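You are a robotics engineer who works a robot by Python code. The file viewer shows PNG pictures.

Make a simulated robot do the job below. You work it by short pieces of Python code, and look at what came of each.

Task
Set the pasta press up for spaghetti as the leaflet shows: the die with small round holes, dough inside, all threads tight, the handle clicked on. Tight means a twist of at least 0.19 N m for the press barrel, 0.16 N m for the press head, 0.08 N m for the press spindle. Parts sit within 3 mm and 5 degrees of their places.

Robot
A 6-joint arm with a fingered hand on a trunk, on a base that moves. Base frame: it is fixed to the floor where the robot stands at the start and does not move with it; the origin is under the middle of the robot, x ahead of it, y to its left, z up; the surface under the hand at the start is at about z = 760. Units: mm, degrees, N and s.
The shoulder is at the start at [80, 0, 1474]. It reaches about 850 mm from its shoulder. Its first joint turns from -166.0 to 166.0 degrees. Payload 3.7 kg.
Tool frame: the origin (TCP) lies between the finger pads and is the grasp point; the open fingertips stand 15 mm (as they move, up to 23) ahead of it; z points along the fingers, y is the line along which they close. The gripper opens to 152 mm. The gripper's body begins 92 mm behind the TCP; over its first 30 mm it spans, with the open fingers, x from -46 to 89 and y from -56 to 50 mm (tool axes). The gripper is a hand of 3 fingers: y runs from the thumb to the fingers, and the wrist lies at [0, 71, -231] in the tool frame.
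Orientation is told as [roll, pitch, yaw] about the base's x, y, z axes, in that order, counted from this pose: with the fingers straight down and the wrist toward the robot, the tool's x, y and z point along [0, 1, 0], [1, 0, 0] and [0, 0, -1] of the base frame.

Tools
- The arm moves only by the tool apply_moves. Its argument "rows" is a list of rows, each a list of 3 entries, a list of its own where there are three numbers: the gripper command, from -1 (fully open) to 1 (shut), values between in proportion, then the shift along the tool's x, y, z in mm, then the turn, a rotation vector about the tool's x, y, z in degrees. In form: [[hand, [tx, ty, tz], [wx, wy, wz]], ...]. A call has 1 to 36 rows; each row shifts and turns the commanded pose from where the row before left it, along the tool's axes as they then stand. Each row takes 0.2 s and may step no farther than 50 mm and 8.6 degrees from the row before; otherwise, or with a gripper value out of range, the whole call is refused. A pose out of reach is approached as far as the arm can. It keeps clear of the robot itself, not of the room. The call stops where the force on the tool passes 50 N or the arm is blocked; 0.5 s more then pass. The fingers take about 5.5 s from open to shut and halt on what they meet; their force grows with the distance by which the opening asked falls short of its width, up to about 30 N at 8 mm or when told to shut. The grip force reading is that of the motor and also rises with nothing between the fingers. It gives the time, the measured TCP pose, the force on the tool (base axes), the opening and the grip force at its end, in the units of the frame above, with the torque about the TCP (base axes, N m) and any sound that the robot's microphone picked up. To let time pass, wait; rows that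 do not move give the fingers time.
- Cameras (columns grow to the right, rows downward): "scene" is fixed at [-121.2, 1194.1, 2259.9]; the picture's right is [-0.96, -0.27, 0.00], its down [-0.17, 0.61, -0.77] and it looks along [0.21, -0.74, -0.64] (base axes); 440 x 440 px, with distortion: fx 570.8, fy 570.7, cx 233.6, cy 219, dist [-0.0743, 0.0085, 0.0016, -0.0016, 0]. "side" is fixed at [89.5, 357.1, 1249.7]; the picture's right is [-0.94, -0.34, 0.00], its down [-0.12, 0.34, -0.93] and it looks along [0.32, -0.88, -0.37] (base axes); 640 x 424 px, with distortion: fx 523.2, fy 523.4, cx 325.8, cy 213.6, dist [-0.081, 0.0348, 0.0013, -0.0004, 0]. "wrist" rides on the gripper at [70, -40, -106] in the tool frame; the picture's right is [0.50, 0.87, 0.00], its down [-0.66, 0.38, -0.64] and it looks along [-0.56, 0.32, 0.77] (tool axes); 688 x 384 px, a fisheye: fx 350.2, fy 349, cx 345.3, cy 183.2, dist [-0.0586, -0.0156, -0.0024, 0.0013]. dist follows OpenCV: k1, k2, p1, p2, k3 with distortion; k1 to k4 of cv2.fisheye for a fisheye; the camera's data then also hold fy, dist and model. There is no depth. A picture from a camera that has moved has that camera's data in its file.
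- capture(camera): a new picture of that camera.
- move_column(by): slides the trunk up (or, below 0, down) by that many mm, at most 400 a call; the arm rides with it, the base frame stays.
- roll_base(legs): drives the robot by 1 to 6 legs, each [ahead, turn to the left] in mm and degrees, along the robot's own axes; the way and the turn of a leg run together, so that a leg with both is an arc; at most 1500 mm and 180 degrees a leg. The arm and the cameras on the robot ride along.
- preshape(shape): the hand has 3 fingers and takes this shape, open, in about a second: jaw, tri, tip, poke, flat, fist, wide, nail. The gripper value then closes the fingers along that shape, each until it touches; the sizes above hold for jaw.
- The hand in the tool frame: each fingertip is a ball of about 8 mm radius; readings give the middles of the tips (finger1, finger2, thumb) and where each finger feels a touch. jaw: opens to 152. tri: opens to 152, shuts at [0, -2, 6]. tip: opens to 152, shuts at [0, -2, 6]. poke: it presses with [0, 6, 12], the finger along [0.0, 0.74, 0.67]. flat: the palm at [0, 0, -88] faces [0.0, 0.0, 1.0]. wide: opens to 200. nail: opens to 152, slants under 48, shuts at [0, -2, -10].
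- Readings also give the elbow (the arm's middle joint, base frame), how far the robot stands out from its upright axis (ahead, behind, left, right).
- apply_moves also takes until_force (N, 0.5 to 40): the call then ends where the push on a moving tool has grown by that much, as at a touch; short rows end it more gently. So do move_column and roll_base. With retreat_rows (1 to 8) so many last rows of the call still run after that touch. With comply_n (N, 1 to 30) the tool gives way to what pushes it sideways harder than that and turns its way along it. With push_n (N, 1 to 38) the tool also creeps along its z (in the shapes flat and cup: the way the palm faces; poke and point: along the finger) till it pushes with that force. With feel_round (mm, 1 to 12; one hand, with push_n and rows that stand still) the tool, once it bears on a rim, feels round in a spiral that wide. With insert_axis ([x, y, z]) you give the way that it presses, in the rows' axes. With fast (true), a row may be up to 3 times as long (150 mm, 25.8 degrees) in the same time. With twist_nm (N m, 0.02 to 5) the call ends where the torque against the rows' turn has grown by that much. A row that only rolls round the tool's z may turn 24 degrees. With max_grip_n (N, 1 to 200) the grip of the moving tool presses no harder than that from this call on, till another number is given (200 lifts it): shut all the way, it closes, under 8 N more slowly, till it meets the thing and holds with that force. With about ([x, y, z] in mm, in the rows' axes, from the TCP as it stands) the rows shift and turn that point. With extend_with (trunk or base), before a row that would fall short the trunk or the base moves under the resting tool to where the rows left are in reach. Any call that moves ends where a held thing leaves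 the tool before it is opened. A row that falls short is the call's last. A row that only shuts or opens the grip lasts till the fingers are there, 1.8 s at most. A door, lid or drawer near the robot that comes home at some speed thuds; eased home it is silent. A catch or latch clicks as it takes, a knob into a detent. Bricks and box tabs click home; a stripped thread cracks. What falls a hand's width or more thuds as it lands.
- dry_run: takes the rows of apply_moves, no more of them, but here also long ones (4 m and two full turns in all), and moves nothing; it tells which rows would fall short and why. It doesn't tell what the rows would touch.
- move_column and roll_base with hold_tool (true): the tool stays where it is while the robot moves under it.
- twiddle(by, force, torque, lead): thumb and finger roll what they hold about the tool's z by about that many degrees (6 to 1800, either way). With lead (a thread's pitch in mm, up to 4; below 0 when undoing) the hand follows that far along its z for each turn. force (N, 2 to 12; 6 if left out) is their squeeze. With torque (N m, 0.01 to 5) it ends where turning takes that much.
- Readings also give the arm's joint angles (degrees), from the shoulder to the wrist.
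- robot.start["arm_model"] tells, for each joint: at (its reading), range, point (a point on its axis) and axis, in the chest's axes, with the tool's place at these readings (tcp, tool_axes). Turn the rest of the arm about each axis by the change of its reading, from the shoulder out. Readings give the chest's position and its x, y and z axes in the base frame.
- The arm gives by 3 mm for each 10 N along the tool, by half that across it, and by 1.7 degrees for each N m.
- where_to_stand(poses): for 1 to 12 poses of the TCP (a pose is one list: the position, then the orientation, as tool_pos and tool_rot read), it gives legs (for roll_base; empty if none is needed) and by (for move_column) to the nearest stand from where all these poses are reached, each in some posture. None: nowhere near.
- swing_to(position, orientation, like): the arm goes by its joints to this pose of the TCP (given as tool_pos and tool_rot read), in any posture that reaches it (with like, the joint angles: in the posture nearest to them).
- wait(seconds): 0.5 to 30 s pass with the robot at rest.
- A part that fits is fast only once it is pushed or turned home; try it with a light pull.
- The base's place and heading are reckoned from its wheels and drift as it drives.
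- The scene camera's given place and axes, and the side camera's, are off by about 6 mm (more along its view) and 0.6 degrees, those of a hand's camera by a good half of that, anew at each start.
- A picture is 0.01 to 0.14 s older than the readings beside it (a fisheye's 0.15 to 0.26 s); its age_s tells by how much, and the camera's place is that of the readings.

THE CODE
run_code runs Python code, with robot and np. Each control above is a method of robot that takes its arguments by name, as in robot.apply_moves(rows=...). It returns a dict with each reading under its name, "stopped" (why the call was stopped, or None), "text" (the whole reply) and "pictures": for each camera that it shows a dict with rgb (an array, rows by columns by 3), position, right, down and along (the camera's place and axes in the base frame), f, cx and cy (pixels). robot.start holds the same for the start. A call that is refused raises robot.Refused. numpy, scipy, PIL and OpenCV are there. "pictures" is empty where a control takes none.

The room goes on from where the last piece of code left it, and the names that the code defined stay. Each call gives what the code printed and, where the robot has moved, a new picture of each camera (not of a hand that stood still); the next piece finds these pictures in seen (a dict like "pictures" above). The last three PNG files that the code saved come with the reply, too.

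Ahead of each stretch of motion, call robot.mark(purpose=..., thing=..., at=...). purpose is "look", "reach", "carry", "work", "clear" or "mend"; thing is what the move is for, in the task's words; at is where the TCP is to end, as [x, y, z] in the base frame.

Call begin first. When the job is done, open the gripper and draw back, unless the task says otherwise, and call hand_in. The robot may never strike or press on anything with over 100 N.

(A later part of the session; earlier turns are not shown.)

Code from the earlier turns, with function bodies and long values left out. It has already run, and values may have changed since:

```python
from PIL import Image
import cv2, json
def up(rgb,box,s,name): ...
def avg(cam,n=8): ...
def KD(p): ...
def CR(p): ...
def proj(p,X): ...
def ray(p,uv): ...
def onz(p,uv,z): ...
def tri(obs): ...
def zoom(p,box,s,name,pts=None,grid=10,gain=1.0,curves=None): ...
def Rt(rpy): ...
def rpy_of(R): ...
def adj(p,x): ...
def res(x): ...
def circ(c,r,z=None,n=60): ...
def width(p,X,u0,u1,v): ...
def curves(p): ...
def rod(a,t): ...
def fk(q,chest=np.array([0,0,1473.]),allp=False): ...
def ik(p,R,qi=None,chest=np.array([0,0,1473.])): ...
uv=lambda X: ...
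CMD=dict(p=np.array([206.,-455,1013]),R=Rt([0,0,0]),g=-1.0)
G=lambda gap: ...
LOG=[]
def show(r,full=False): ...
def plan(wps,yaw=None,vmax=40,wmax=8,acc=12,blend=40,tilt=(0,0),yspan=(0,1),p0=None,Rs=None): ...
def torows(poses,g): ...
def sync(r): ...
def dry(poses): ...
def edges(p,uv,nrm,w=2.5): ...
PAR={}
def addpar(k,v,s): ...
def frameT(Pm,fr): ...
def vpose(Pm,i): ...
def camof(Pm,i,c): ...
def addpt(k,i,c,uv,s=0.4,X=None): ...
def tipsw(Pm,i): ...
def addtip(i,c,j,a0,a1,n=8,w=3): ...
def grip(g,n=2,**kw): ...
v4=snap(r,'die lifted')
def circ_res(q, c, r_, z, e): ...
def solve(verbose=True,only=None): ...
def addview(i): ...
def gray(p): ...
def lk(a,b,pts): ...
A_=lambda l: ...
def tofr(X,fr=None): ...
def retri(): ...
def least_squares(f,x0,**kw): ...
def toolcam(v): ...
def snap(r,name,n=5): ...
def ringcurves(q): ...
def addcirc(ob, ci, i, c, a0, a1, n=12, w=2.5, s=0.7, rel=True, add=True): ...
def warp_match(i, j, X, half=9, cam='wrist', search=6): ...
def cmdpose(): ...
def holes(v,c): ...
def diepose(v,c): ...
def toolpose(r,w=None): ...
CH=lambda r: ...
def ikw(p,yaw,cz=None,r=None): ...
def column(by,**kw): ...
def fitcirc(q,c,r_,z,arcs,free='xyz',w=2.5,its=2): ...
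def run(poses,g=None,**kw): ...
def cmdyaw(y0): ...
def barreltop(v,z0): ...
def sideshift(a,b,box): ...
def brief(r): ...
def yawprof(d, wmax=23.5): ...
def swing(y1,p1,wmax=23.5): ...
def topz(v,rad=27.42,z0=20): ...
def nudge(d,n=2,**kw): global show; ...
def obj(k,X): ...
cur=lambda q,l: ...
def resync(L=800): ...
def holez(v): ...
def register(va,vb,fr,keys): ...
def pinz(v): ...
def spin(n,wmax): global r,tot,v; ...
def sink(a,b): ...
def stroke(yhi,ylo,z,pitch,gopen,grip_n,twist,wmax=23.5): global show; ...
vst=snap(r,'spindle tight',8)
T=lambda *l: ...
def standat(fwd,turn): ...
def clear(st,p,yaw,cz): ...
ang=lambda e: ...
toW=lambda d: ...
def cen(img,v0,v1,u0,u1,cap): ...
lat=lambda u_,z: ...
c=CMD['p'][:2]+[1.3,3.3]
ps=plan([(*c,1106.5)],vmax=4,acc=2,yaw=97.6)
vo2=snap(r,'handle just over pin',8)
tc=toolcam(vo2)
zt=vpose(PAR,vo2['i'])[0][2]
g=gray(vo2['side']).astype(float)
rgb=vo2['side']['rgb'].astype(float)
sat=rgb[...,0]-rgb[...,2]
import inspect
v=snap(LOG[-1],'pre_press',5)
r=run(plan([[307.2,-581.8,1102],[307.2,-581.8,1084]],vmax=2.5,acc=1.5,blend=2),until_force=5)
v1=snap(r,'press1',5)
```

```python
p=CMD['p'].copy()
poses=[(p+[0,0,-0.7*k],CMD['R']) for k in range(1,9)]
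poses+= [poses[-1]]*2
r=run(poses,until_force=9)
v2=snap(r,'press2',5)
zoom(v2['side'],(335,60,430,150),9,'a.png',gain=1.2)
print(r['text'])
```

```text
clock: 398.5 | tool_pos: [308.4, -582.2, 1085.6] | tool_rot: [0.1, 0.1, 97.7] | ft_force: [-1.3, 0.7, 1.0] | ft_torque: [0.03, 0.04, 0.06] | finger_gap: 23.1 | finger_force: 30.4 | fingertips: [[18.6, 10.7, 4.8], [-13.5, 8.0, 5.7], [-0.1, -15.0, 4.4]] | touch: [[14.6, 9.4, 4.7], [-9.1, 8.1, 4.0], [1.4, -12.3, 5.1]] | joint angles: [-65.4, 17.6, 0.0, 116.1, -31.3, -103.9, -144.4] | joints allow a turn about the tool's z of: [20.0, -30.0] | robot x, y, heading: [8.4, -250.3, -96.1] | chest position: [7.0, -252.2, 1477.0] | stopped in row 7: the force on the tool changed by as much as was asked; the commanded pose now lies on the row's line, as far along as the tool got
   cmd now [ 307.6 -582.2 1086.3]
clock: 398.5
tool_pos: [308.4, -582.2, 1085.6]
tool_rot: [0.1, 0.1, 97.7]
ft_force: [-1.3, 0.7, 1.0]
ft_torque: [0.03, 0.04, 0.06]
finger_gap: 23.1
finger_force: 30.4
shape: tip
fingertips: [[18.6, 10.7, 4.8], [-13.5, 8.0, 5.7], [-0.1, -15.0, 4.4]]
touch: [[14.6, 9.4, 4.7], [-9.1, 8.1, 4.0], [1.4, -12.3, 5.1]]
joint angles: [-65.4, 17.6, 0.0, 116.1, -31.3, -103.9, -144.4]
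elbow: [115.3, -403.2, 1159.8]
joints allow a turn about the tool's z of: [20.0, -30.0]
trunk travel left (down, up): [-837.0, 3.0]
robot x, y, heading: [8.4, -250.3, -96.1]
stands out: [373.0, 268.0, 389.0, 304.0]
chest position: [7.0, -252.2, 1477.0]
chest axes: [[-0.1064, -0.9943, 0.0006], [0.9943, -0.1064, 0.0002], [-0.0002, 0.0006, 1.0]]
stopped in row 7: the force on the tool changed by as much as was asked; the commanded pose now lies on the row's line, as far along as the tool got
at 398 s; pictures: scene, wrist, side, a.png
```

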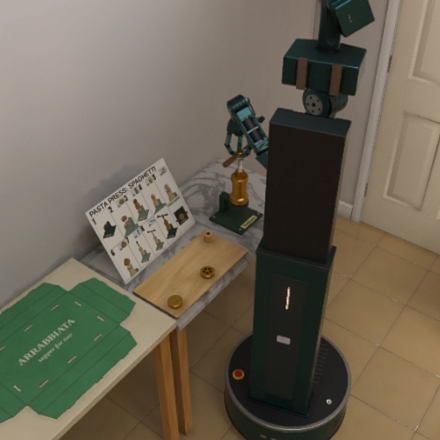

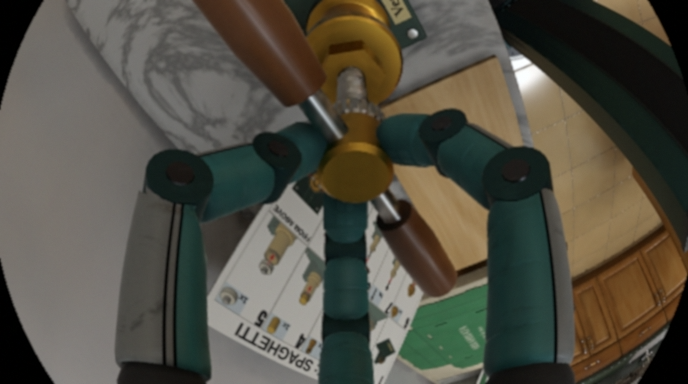

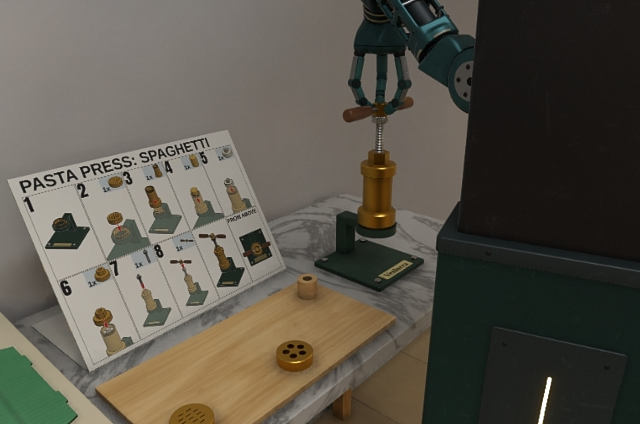

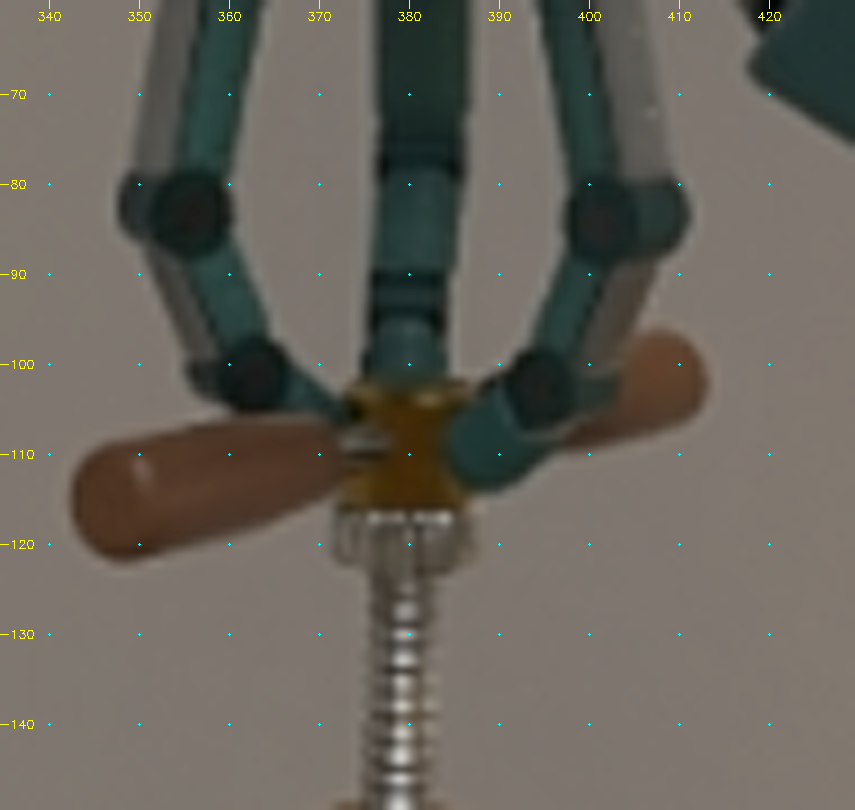

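```python
p=CMD['p'].copy()
poses=[(p+[0,0,0.6*k],CMD['R']) for k in range(1,9)]
poses+= [poses[-1]]*2
r=run(poses,until_force=5.5)
v3=snap(r,'pull',5)
zoom(v3['side'],(335,60,430,150),9,'a.png',gain=1.2)
print(r['text'])
```

```text
clock: 400.2 | tool_pos: [308.2, -582.2, 1085.9] | tool_rot: [0.1, 0.1, 97.7] | ft_force: [0.4, 1.5, -3.2] | ft_torque: [0.0, 0.02, 0.04] | finger_gap: 23.0 | finger_force: 29.6 | fingertips: [[18.6, 10.7, 4.8], [-13.5, 8.0, 5.7], [-0.1, -15.0, 4.4]] | touch: [[14.4, 9.6, 4.4], [-7.8, 7.9, 5.1], [1.6, -11.5, 5.2]] | joint angles: [-65.4, 17.4, 0.0, 116.5, -31.4, -104.0, -144.5] | joints allow a turn about the tool's z of: [20.0, -30.0] | robot x, y, heading: [8.4, -250.3, -96.1] | chest position: [7.6, -254.7, 1476.9] | stopped in row 6: the force on the tool changed by as much as was asked; the commanded pose now lies on the row's line, as far along as the tool got
   cmd now [ 307.6 -582.2 1087.6]
clock: 400.2
tool_pos: [308.2, -582.2, 1085.9]
tool_rot: [0.1, 0.1, 97.7]
ft_force: [0.4, 1.5, -3.2]
ft_torque: [0.0, 0.02, 0.04]
finger_gap: 23.0
finger_force: 29.6
shape: tip
fingertips: [[18.6, 10.7, 4.8], [-13.5, 8.0, 5.7], [-0.1, -15.0, 4.4]]
touch: [[14.4, 9.6, 4.4], [-7.8, 7.9, 5.1], [1.6, -11.5, 5.2]]
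joint angles: [-65.4, 17.4, 0.0, 116.5, -31.4, -104.0, -144.5]
elbow: [115.7, -403.0, 1160.8]
joints allow a turn about the tool's z of: [20.0, -30.0]
trunk travel left (down, up): [-837.0, 3.0]
robot x, y, heading: [8.4, -250.3, -96.1]
stands out: [373.0, 268.0, 388.0, 304.0]
chest position: [7.6, -254.7, 1476.9]
chest axes: [[-0.1064, -0.9943, 0.0], [0.9943, -0.1064, -0.0007], [0.0007, 0.0, 1.0]]
stopped in row 6: the force on the tool changed by as much as was asked; the commanded pose now lies on the row's line, as far along as the tool got
at 400 s; pictures: scene, wrist, side, a.png
```

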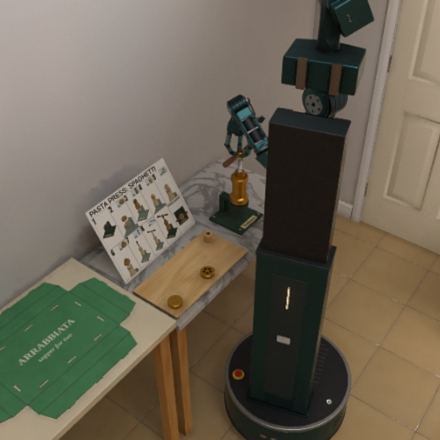

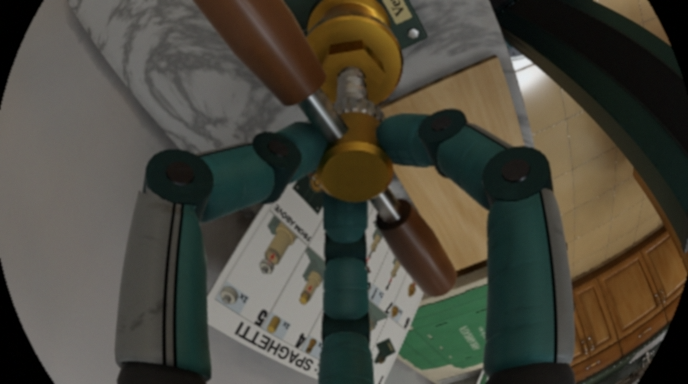

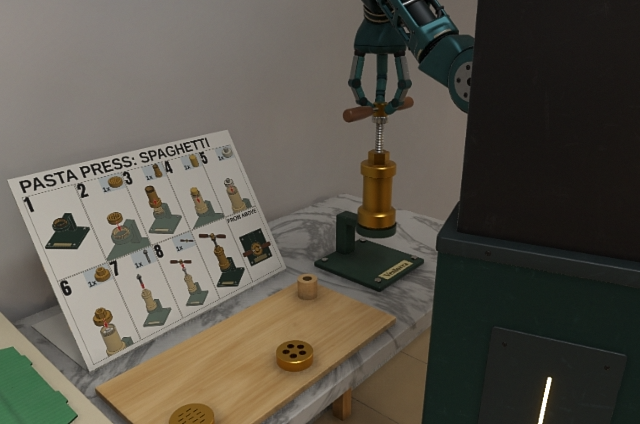

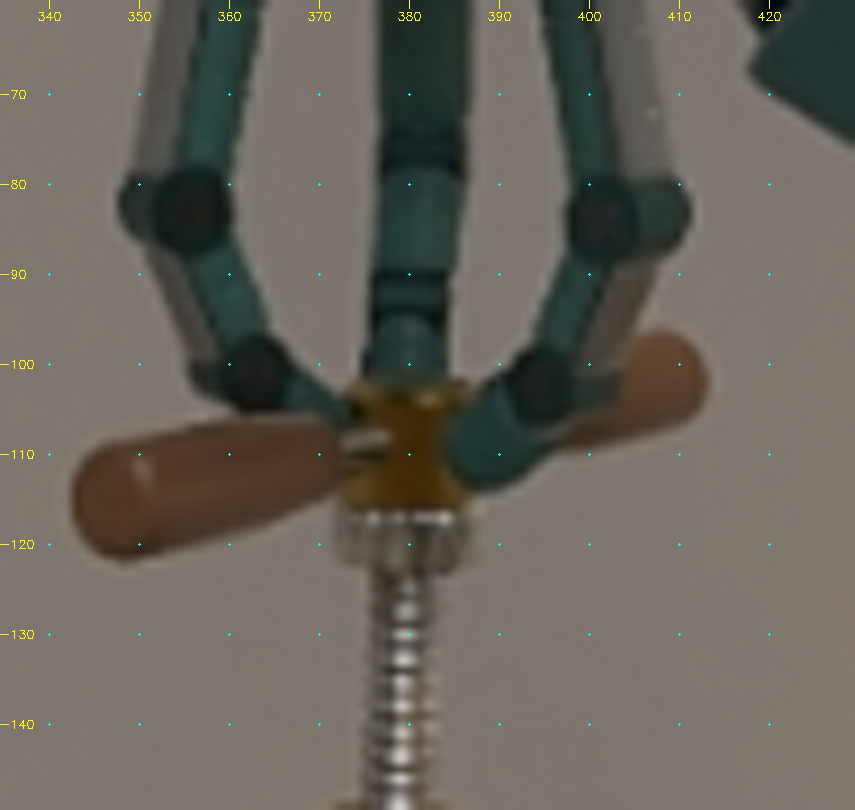

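```python
for p,y in [([307.6,-582.2,1110],97.6),([307.6,-582.2,1120],97.6),([307.6,-582.2,1125],97.6),([307.6,-582.2,1130],100),([290,-610,1135],100),([260,-650,1145],100),([220,-690,1160],100),([220,-690,1160],97.6),([180,-700,1170],97.6),([170,-680,1170],97.6),([150,-660,1160],97.6),([200,-660,1160],105)]:
    print(p,y,ikw(p,y))
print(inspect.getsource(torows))
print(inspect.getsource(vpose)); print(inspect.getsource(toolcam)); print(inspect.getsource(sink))
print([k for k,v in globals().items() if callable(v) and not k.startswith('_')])
```

```text
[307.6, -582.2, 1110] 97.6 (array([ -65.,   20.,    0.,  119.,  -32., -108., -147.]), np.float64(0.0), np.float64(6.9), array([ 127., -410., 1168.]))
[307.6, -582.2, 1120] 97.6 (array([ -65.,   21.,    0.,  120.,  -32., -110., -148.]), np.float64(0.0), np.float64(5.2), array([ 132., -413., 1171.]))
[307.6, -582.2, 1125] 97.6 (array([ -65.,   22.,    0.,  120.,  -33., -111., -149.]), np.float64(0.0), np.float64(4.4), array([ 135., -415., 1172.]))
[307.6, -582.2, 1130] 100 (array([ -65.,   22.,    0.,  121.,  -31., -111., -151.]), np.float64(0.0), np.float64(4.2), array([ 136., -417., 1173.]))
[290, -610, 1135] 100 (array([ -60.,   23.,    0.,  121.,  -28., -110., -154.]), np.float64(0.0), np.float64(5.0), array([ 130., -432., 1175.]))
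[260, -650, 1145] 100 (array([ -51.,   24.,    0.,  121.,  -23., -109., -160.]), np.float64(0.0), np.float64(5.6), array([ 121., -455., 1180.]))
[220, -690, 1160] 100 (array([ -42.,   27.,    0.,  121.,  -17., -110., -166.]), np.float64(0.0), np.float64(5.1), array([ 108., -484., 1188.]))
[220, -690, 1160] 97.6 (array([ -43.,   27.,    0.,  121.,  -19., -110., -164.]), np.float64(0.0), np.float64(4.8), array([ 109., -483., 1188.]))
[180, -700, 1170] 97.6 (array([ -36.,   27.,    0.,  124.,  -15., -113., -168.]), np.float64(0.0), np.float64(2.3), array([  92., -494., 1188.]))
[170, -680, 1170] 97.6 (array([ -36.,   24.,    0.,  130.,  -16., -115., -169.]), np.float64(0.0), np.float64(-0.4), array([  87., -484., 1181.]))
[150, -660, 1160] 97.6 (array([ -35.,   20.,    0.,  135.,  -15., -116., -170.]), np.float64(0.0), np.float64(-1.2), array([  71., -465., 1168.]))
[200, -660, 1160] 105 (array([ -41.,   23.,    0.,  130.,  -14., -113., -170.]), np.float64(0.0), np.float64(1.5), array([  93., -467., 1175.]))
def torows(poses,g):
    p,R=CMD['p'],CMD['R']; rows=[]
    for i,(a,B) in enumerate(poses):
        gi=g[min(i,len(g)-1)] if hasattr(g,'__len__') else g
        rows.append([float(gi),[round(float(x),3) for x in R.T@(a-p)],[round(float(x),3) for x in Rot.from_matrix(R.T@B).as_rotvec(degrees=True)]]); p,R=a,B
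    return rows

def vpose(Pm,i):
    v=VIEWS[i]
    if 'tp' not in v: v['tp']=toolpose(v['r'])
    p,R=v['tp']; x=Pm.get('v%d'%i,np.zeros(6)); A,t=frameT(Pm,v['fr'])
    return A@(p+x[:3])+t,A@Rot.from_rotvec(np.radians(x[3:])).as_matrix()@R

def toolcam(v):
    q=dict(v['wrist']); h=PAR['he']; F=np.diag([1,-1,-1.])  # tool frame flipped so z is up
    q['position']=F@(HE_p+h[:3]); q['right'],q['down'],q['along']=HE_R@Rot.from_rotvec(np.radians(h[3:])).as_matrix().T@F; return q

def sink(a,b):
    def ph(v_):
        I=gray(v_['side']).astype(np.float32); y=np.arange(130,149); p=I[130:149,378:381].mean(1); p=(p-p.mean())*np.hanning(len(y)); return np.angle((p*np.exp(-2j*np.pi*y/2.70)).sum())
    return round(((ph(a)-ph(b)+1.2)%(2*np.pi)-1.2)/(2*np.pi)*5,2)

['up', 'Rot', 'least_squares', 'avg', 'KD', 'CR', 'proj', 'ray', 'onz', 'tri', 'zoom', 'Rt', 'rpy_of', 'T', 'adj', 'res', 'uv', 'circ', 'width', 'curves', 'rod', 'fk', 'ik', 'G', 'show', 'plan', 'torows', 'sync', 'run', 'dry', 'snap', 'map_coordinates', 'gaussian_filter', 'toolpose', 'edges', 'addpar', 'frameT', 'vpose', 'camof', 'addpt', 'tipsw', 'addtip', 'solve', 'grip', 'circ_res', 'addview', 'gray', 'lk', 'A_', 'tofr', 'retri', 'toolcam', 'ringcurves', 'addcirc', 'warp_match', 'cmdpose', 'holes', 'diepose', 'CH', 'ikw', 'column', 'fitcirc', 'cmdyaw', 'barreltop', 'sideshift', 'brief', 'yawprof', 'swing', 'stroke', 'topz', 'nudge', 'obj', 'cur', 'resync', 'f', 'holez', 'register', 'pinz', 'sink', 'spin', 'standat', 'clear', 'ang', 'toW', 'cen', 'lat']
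at 400 s; pictures: none, as the robot has not moved
```

```python
zoom(v3['side'],(305,200,435,300),7,'a.png',gain=1.5)
zoom(v3['side'],(190,205,290,295),10,'b.png',gain=1.3,grid=0)
zoom(v3['wrist'],(190,0,480,310),3,'c.png',gain=1.3,grid=20)
```

```text
at 400 s; pictures: a.png, b.png, c.png
```

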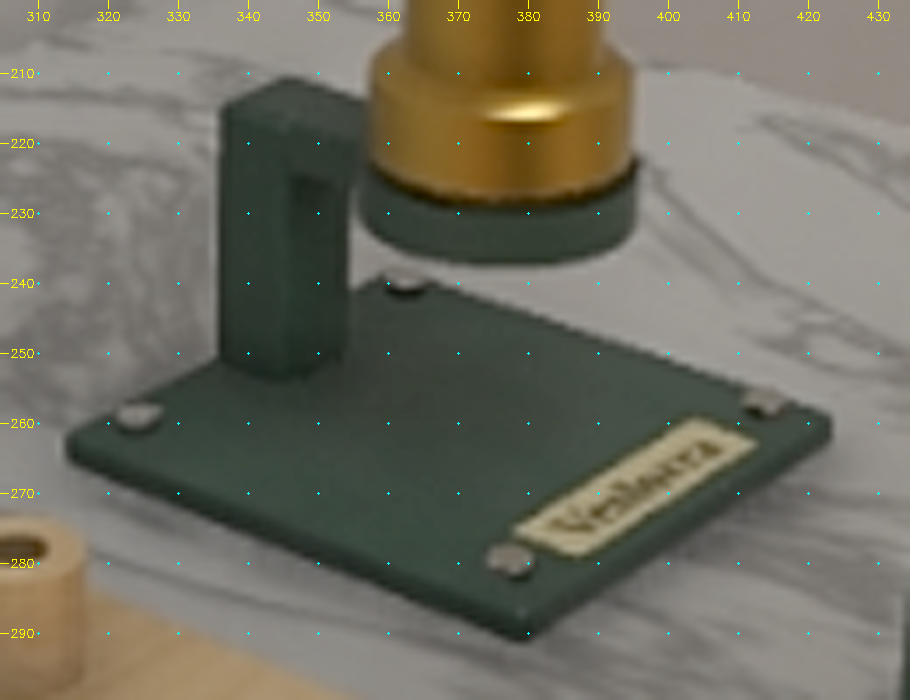

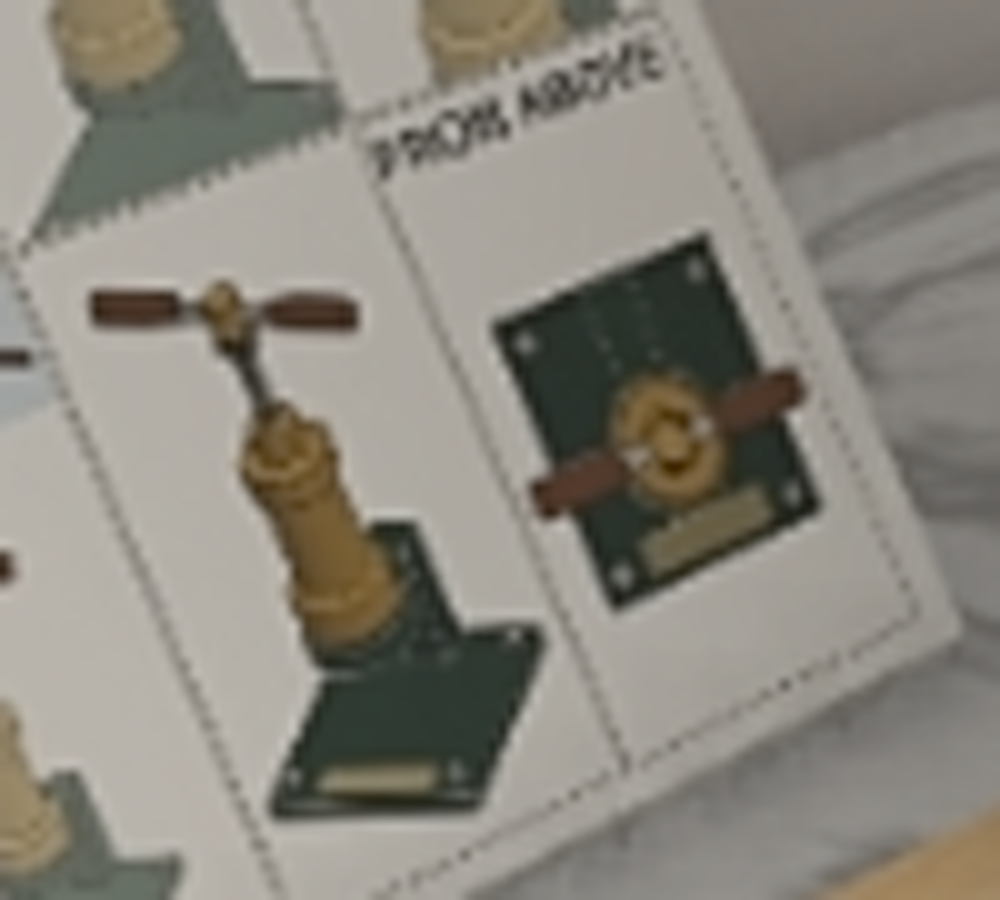

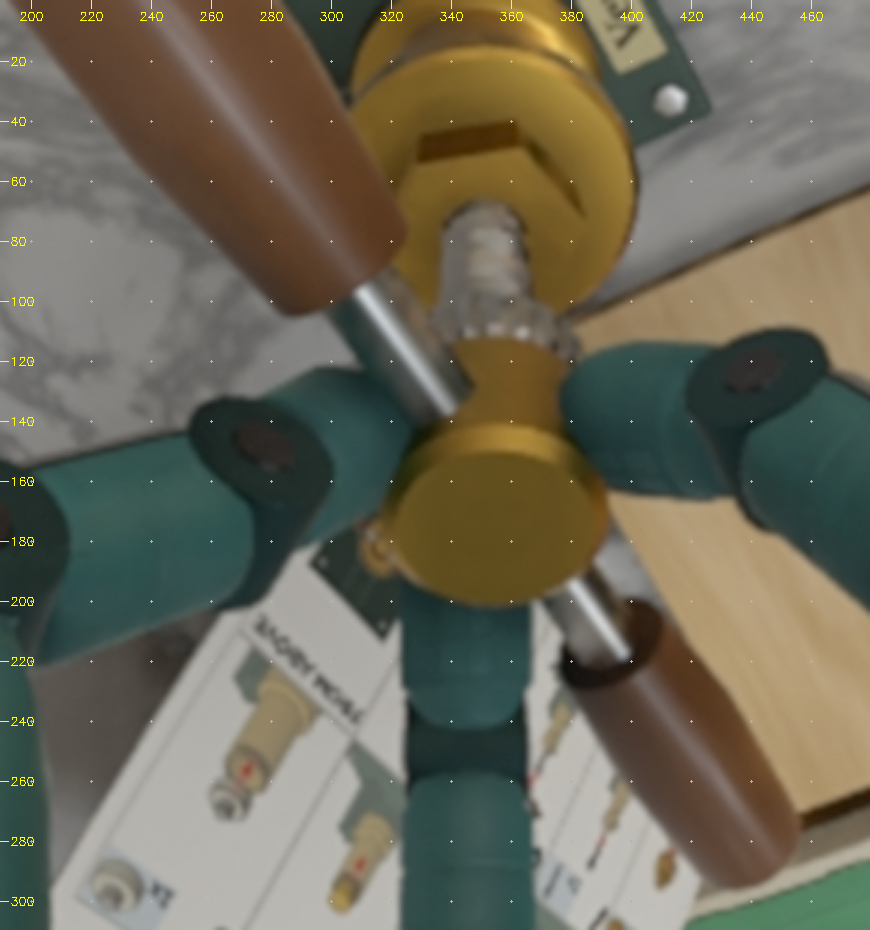

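```python
s=v3['side']
A=onz(s,np.array([[379,287.3],[423,259.5],[314,262]]),770)
an=lambda d:np.degrees(np.arctan2(d[1],d[0]))
print('stand front',an(A[1]-A[0]),'side',an(A[2]-A[0]),A.round())
w=v3['wrist']
B=onz(w,np.array([[238,0],[317,102],[391,210],[437,280]]),1086-6.5)
print('bar (wrist)',an(B[0]-B[3]),an(B[1]-B[2]),B.round())
C=onz(w,np.array([[407,0],[427,36],[403,48]]),770); print('stand in wrist',an(C[0]-C[1]),an(C[2]-C[1]))
P=plan([[307.6,-582.2,1127],[215,-705,1165]],yaw=100,vmax=22,acc=6,blend=16)
for p,R in P: print(p.round(1), ikw(p,rpy_of(R)[2])[2])
dry(P)
```

```text
stand front -111.62034465338758 side -20.42266103093813 [[ 286. -474.  770.]
 [ 229. -617.  770.]
 [ 436. -530.  770.]]
bar (wrist) -112.0448084422532 -112.52944528791203 [[ 278. -649. 1080.]
 [ 295. -604. 1080.]
 [ 319. -546. 1080.]
 [ 346. -482. 1080.]]
stand in wrist -111.05660143903864 -20.124110073404093
[ 307.6 -582.2 1091.4] 10.2
[ 307.6 -582.2 1100.6] 8.6
[ 307.4 -582.4 1115.1] 6.2
[ 300.3 -591.8 1129.7] 4.3
[ 288.8 -607.1 1134.7] 4.3
[ 277.3 -622.4 1139.4] 4.5
[ 265.7 -637.7 1144.2] 4.6
[ 254.2 -653.  1148.9] 4.8
[ 242.6 -668.4 1153.7] 5.0
[ 231.1 -683.7 1158.4] 5.2
[ 222.6 -695.  1161.9] 5.4
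[ 217.2 -702.1 1164.1] 5.6
[ 215. -705. 1165.] 5.4
13 every row is in reach
fingertips at the last pose, as now bent (base frame): [[194.0, -697.0, 1160.0], [227.0, -694.0, 1160.0], [218.0, -720.0, 1160.0]]
at 400 s; pictures: scene, wrist, side
```

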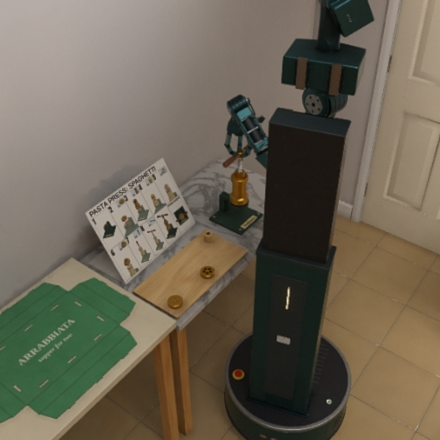

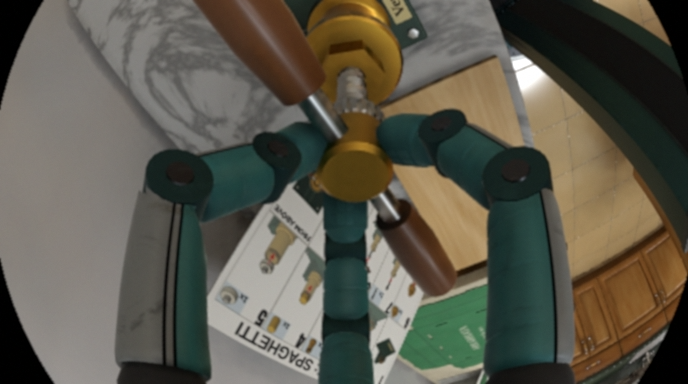

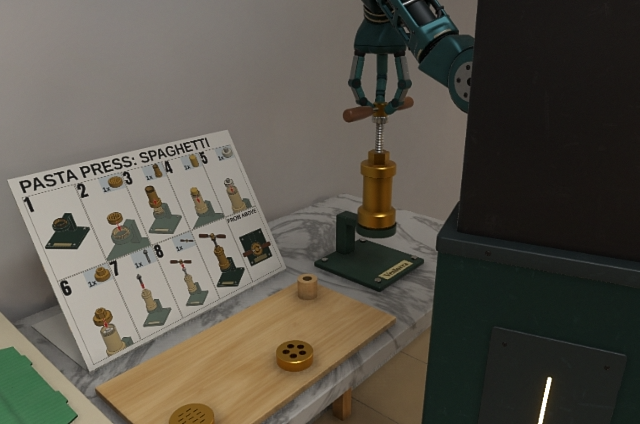

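```python
robot.mark(purpose='clear',thing='handle',at=[215,-705,1165])
r=grip(G(42),2)
print(r['touch'],r['fingertips'])
free=(not r['stopped']) and r['finger_gap']>34 and np.linalg.norm(r['ft_force'])<2 and all((t is None) or (hasattr(t,'__len__') and len(t)==0) for t in (r['touch'] or []))
print('free',free)
if free:
    P=plan([[307.6,-582.2,1127],[215,-705,1165]],yaw=100,vmax=20,acc=5,blend=16,yspan=(0.22,1))
    gs=[G(42) if p[2]<1116 else -1. for p,R in P]
    P+= [P[-1]]*2; gs+=[-1.,-1.]
    r=run(P,gs)
v4=snap(r,'released',5)
zoom(v4['side'],(320,60,440,250),5,'a.png',gain=1.2)
Image.fromarray(cv2.resize(v4['wrist']['rgb'].astype(np.uint8),None,fx=1.6,fy=1.6,interpolation=cv2.INTER_CUBIC)).save('b.png')
```

```text
clock: 401.5 | tool_pos: [308.5, -582.0, 1087.9] | tool_rot: [0.1, 0.2, 97.7] | ft_force: [0.0, -0.9, 0.7] | mean force: [0.36, 0.33, -1.03] | ft_torque: [-0.03, 0.01, -0.01] | finger_gap: 43.7 | finger_force: 0.0 | fingertips: [[26.4, 15.5, 6.0], [-24.9, 14.8, 6.2], [0.1, -27.9, 5.8]] | joint angles: [-65.5, 17.6, 0.0, 116.4, -31.5, -104.1, -144.5] | joints allow a turn about the tool's z of: [20.0, -30.0] | robot x, y, heading: [8.4, -250.3, -96.1] | chest position: [7.2, -253.8, 1476.4]
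   err [0.9 0.2 0.3]
Traceback (most recent call last):
  File "code94", line 3, in <module>
    print(r['touch'],r['fingertips'])
          ~^^^^^^^^^
KeyError: 'touch'
at 402 s; pictures: scene, wrist, side
```

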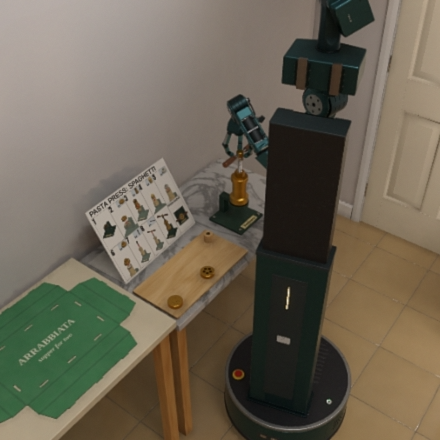

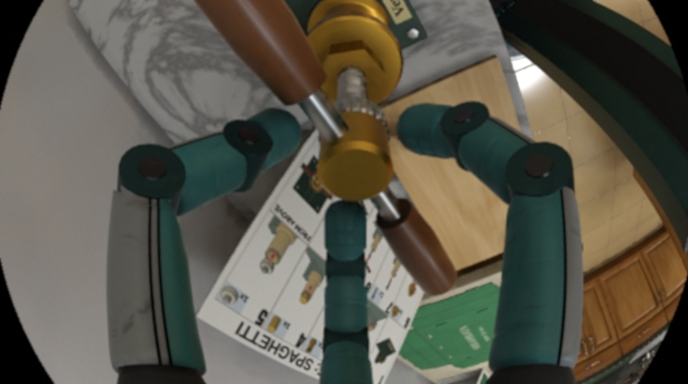

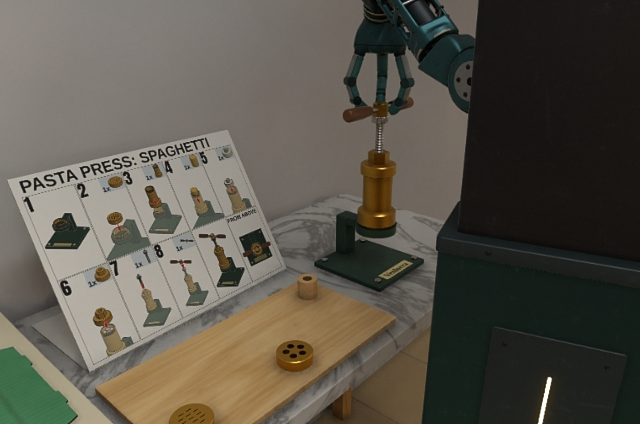

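```python
P=plan([[307.6,-582.2,1127],[215,-705,1165]],yaw=100,vmax=20,acc=5,blend=16,yspan=(0.22,1))
gs=[G(42) if p[2]<1120 else -1. for p,R in P]
P+= [P[-1]]*2; gs+=[-1.,-1.]
r=run(P,gs)
v4=snap(r,'released',5)
zoom(v4['side'],(320,60,440,250),5,'a.png',gain=1.2)
Image.fromarray(cv2.resize(v4['wrist']['rgb'].astype(np.uint8),None,fx=1.6,fy=1.6,interpolation=cv2.INTER_CUBIC)).save('b.png')
print('spindle height change since tight',sink(vst,v4))
a=robot.start['pictures']['side']['rgb']; b=v4['side']['rgb']
Image.fromarray(np.vstack([a,b]).astype(np.uint8)).save('c.png')
```

```text
clock: 404.8 | tool_pos: [215.4, -706.3, 1166.2] | tool_rot: [-0.1, -0.1, 99.8] | ft_force: [0.4, 0.9, -0.2] | mean force: [0.12, 0.27, 0.22] | ft_torque: [-0.04, 0.0, 0.02] | finger_gap: 152.0 | finger_force: 0.1 | fingertips: [[72.2, 42.5, 6.2], [-73.5, 42.9, 6.2], [-0.2, -84.4, 6.4]] | joint angles: [-40.2, 28.8, 0.0, 118.8, -16.1, -109.5, -166.3] | joints allow a turn about the tool's z of: [30.0, 0.0] | robot x, y, heading: [8.4, -250.3, -96.1] | chest position: [7.1, -253.7, 1476.4]
   err [ 0.4 -1.3  1.2]
spindle height change since tight 0.04
at 405 s; pictures: scene, wrist, side, a.png, b.png, c.png
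```

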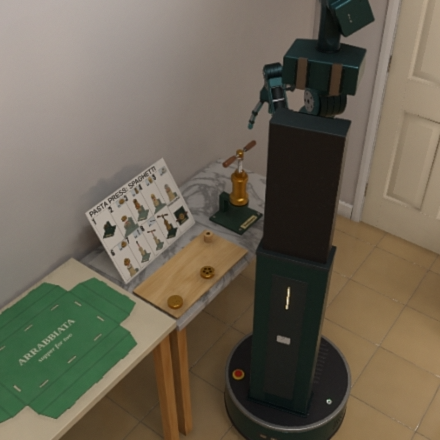

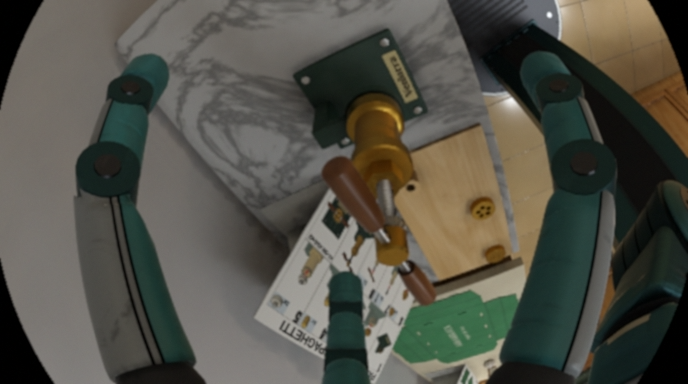

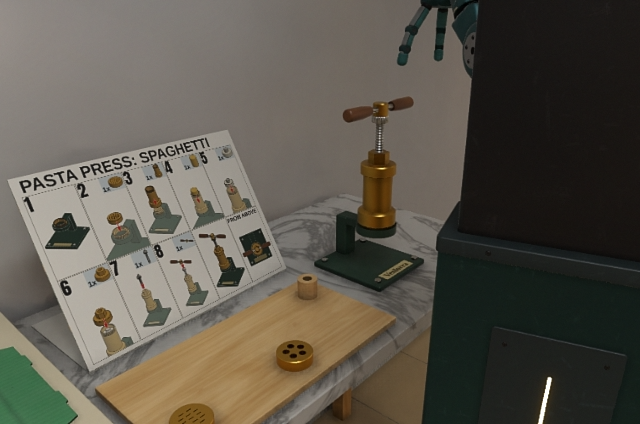

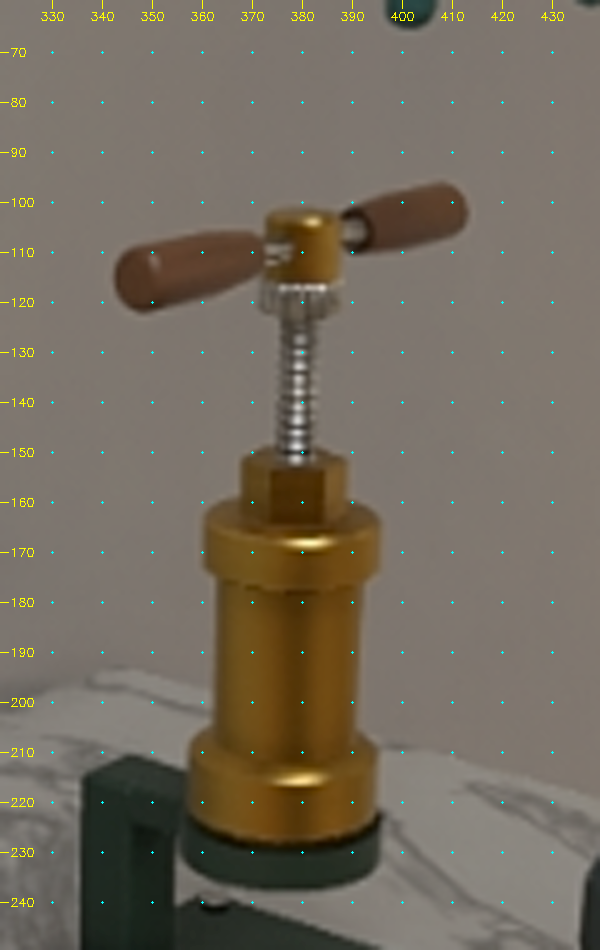

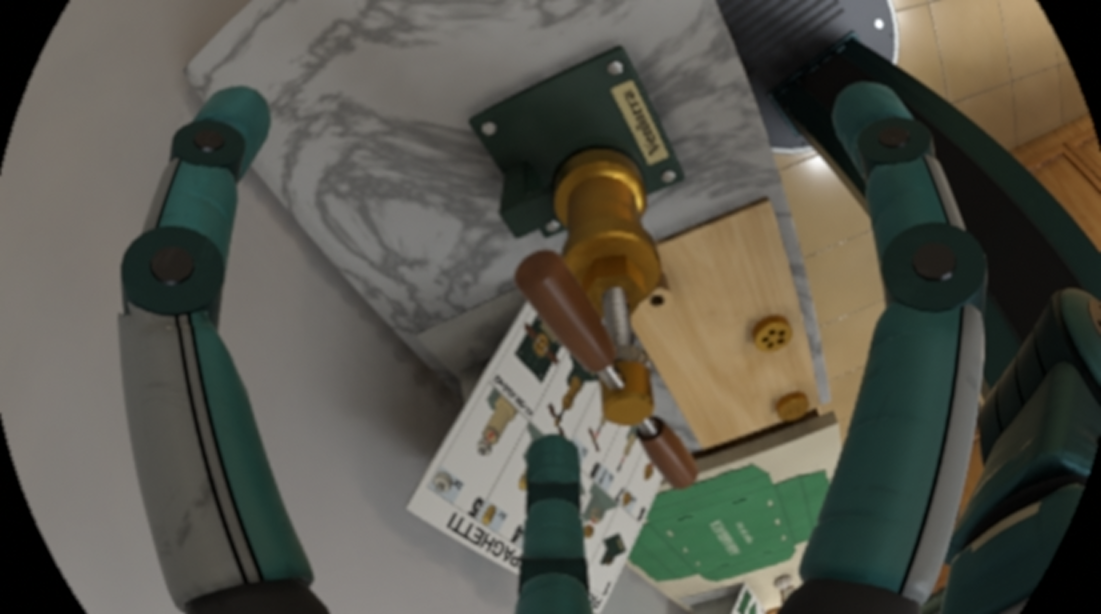

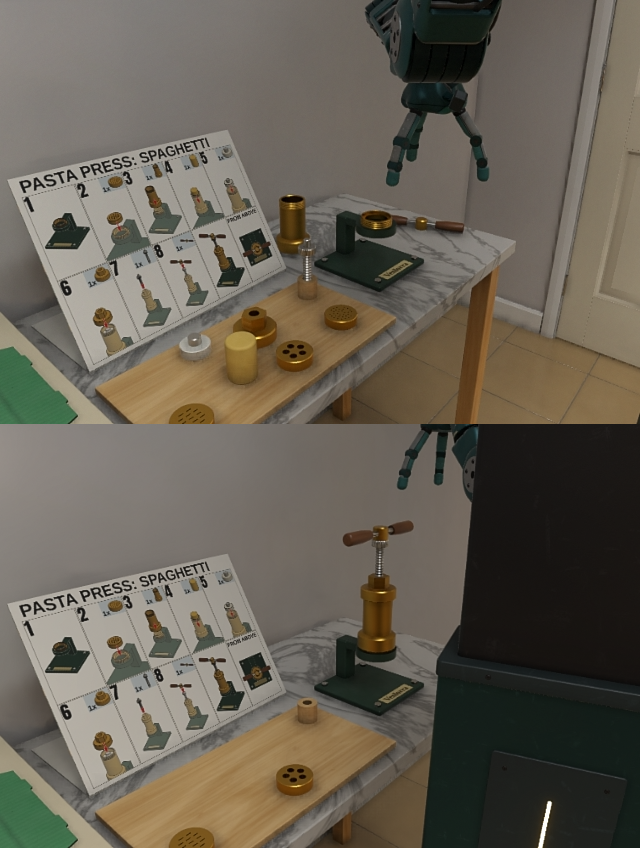

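Request:
hand_in()

```text
Handed in.
```

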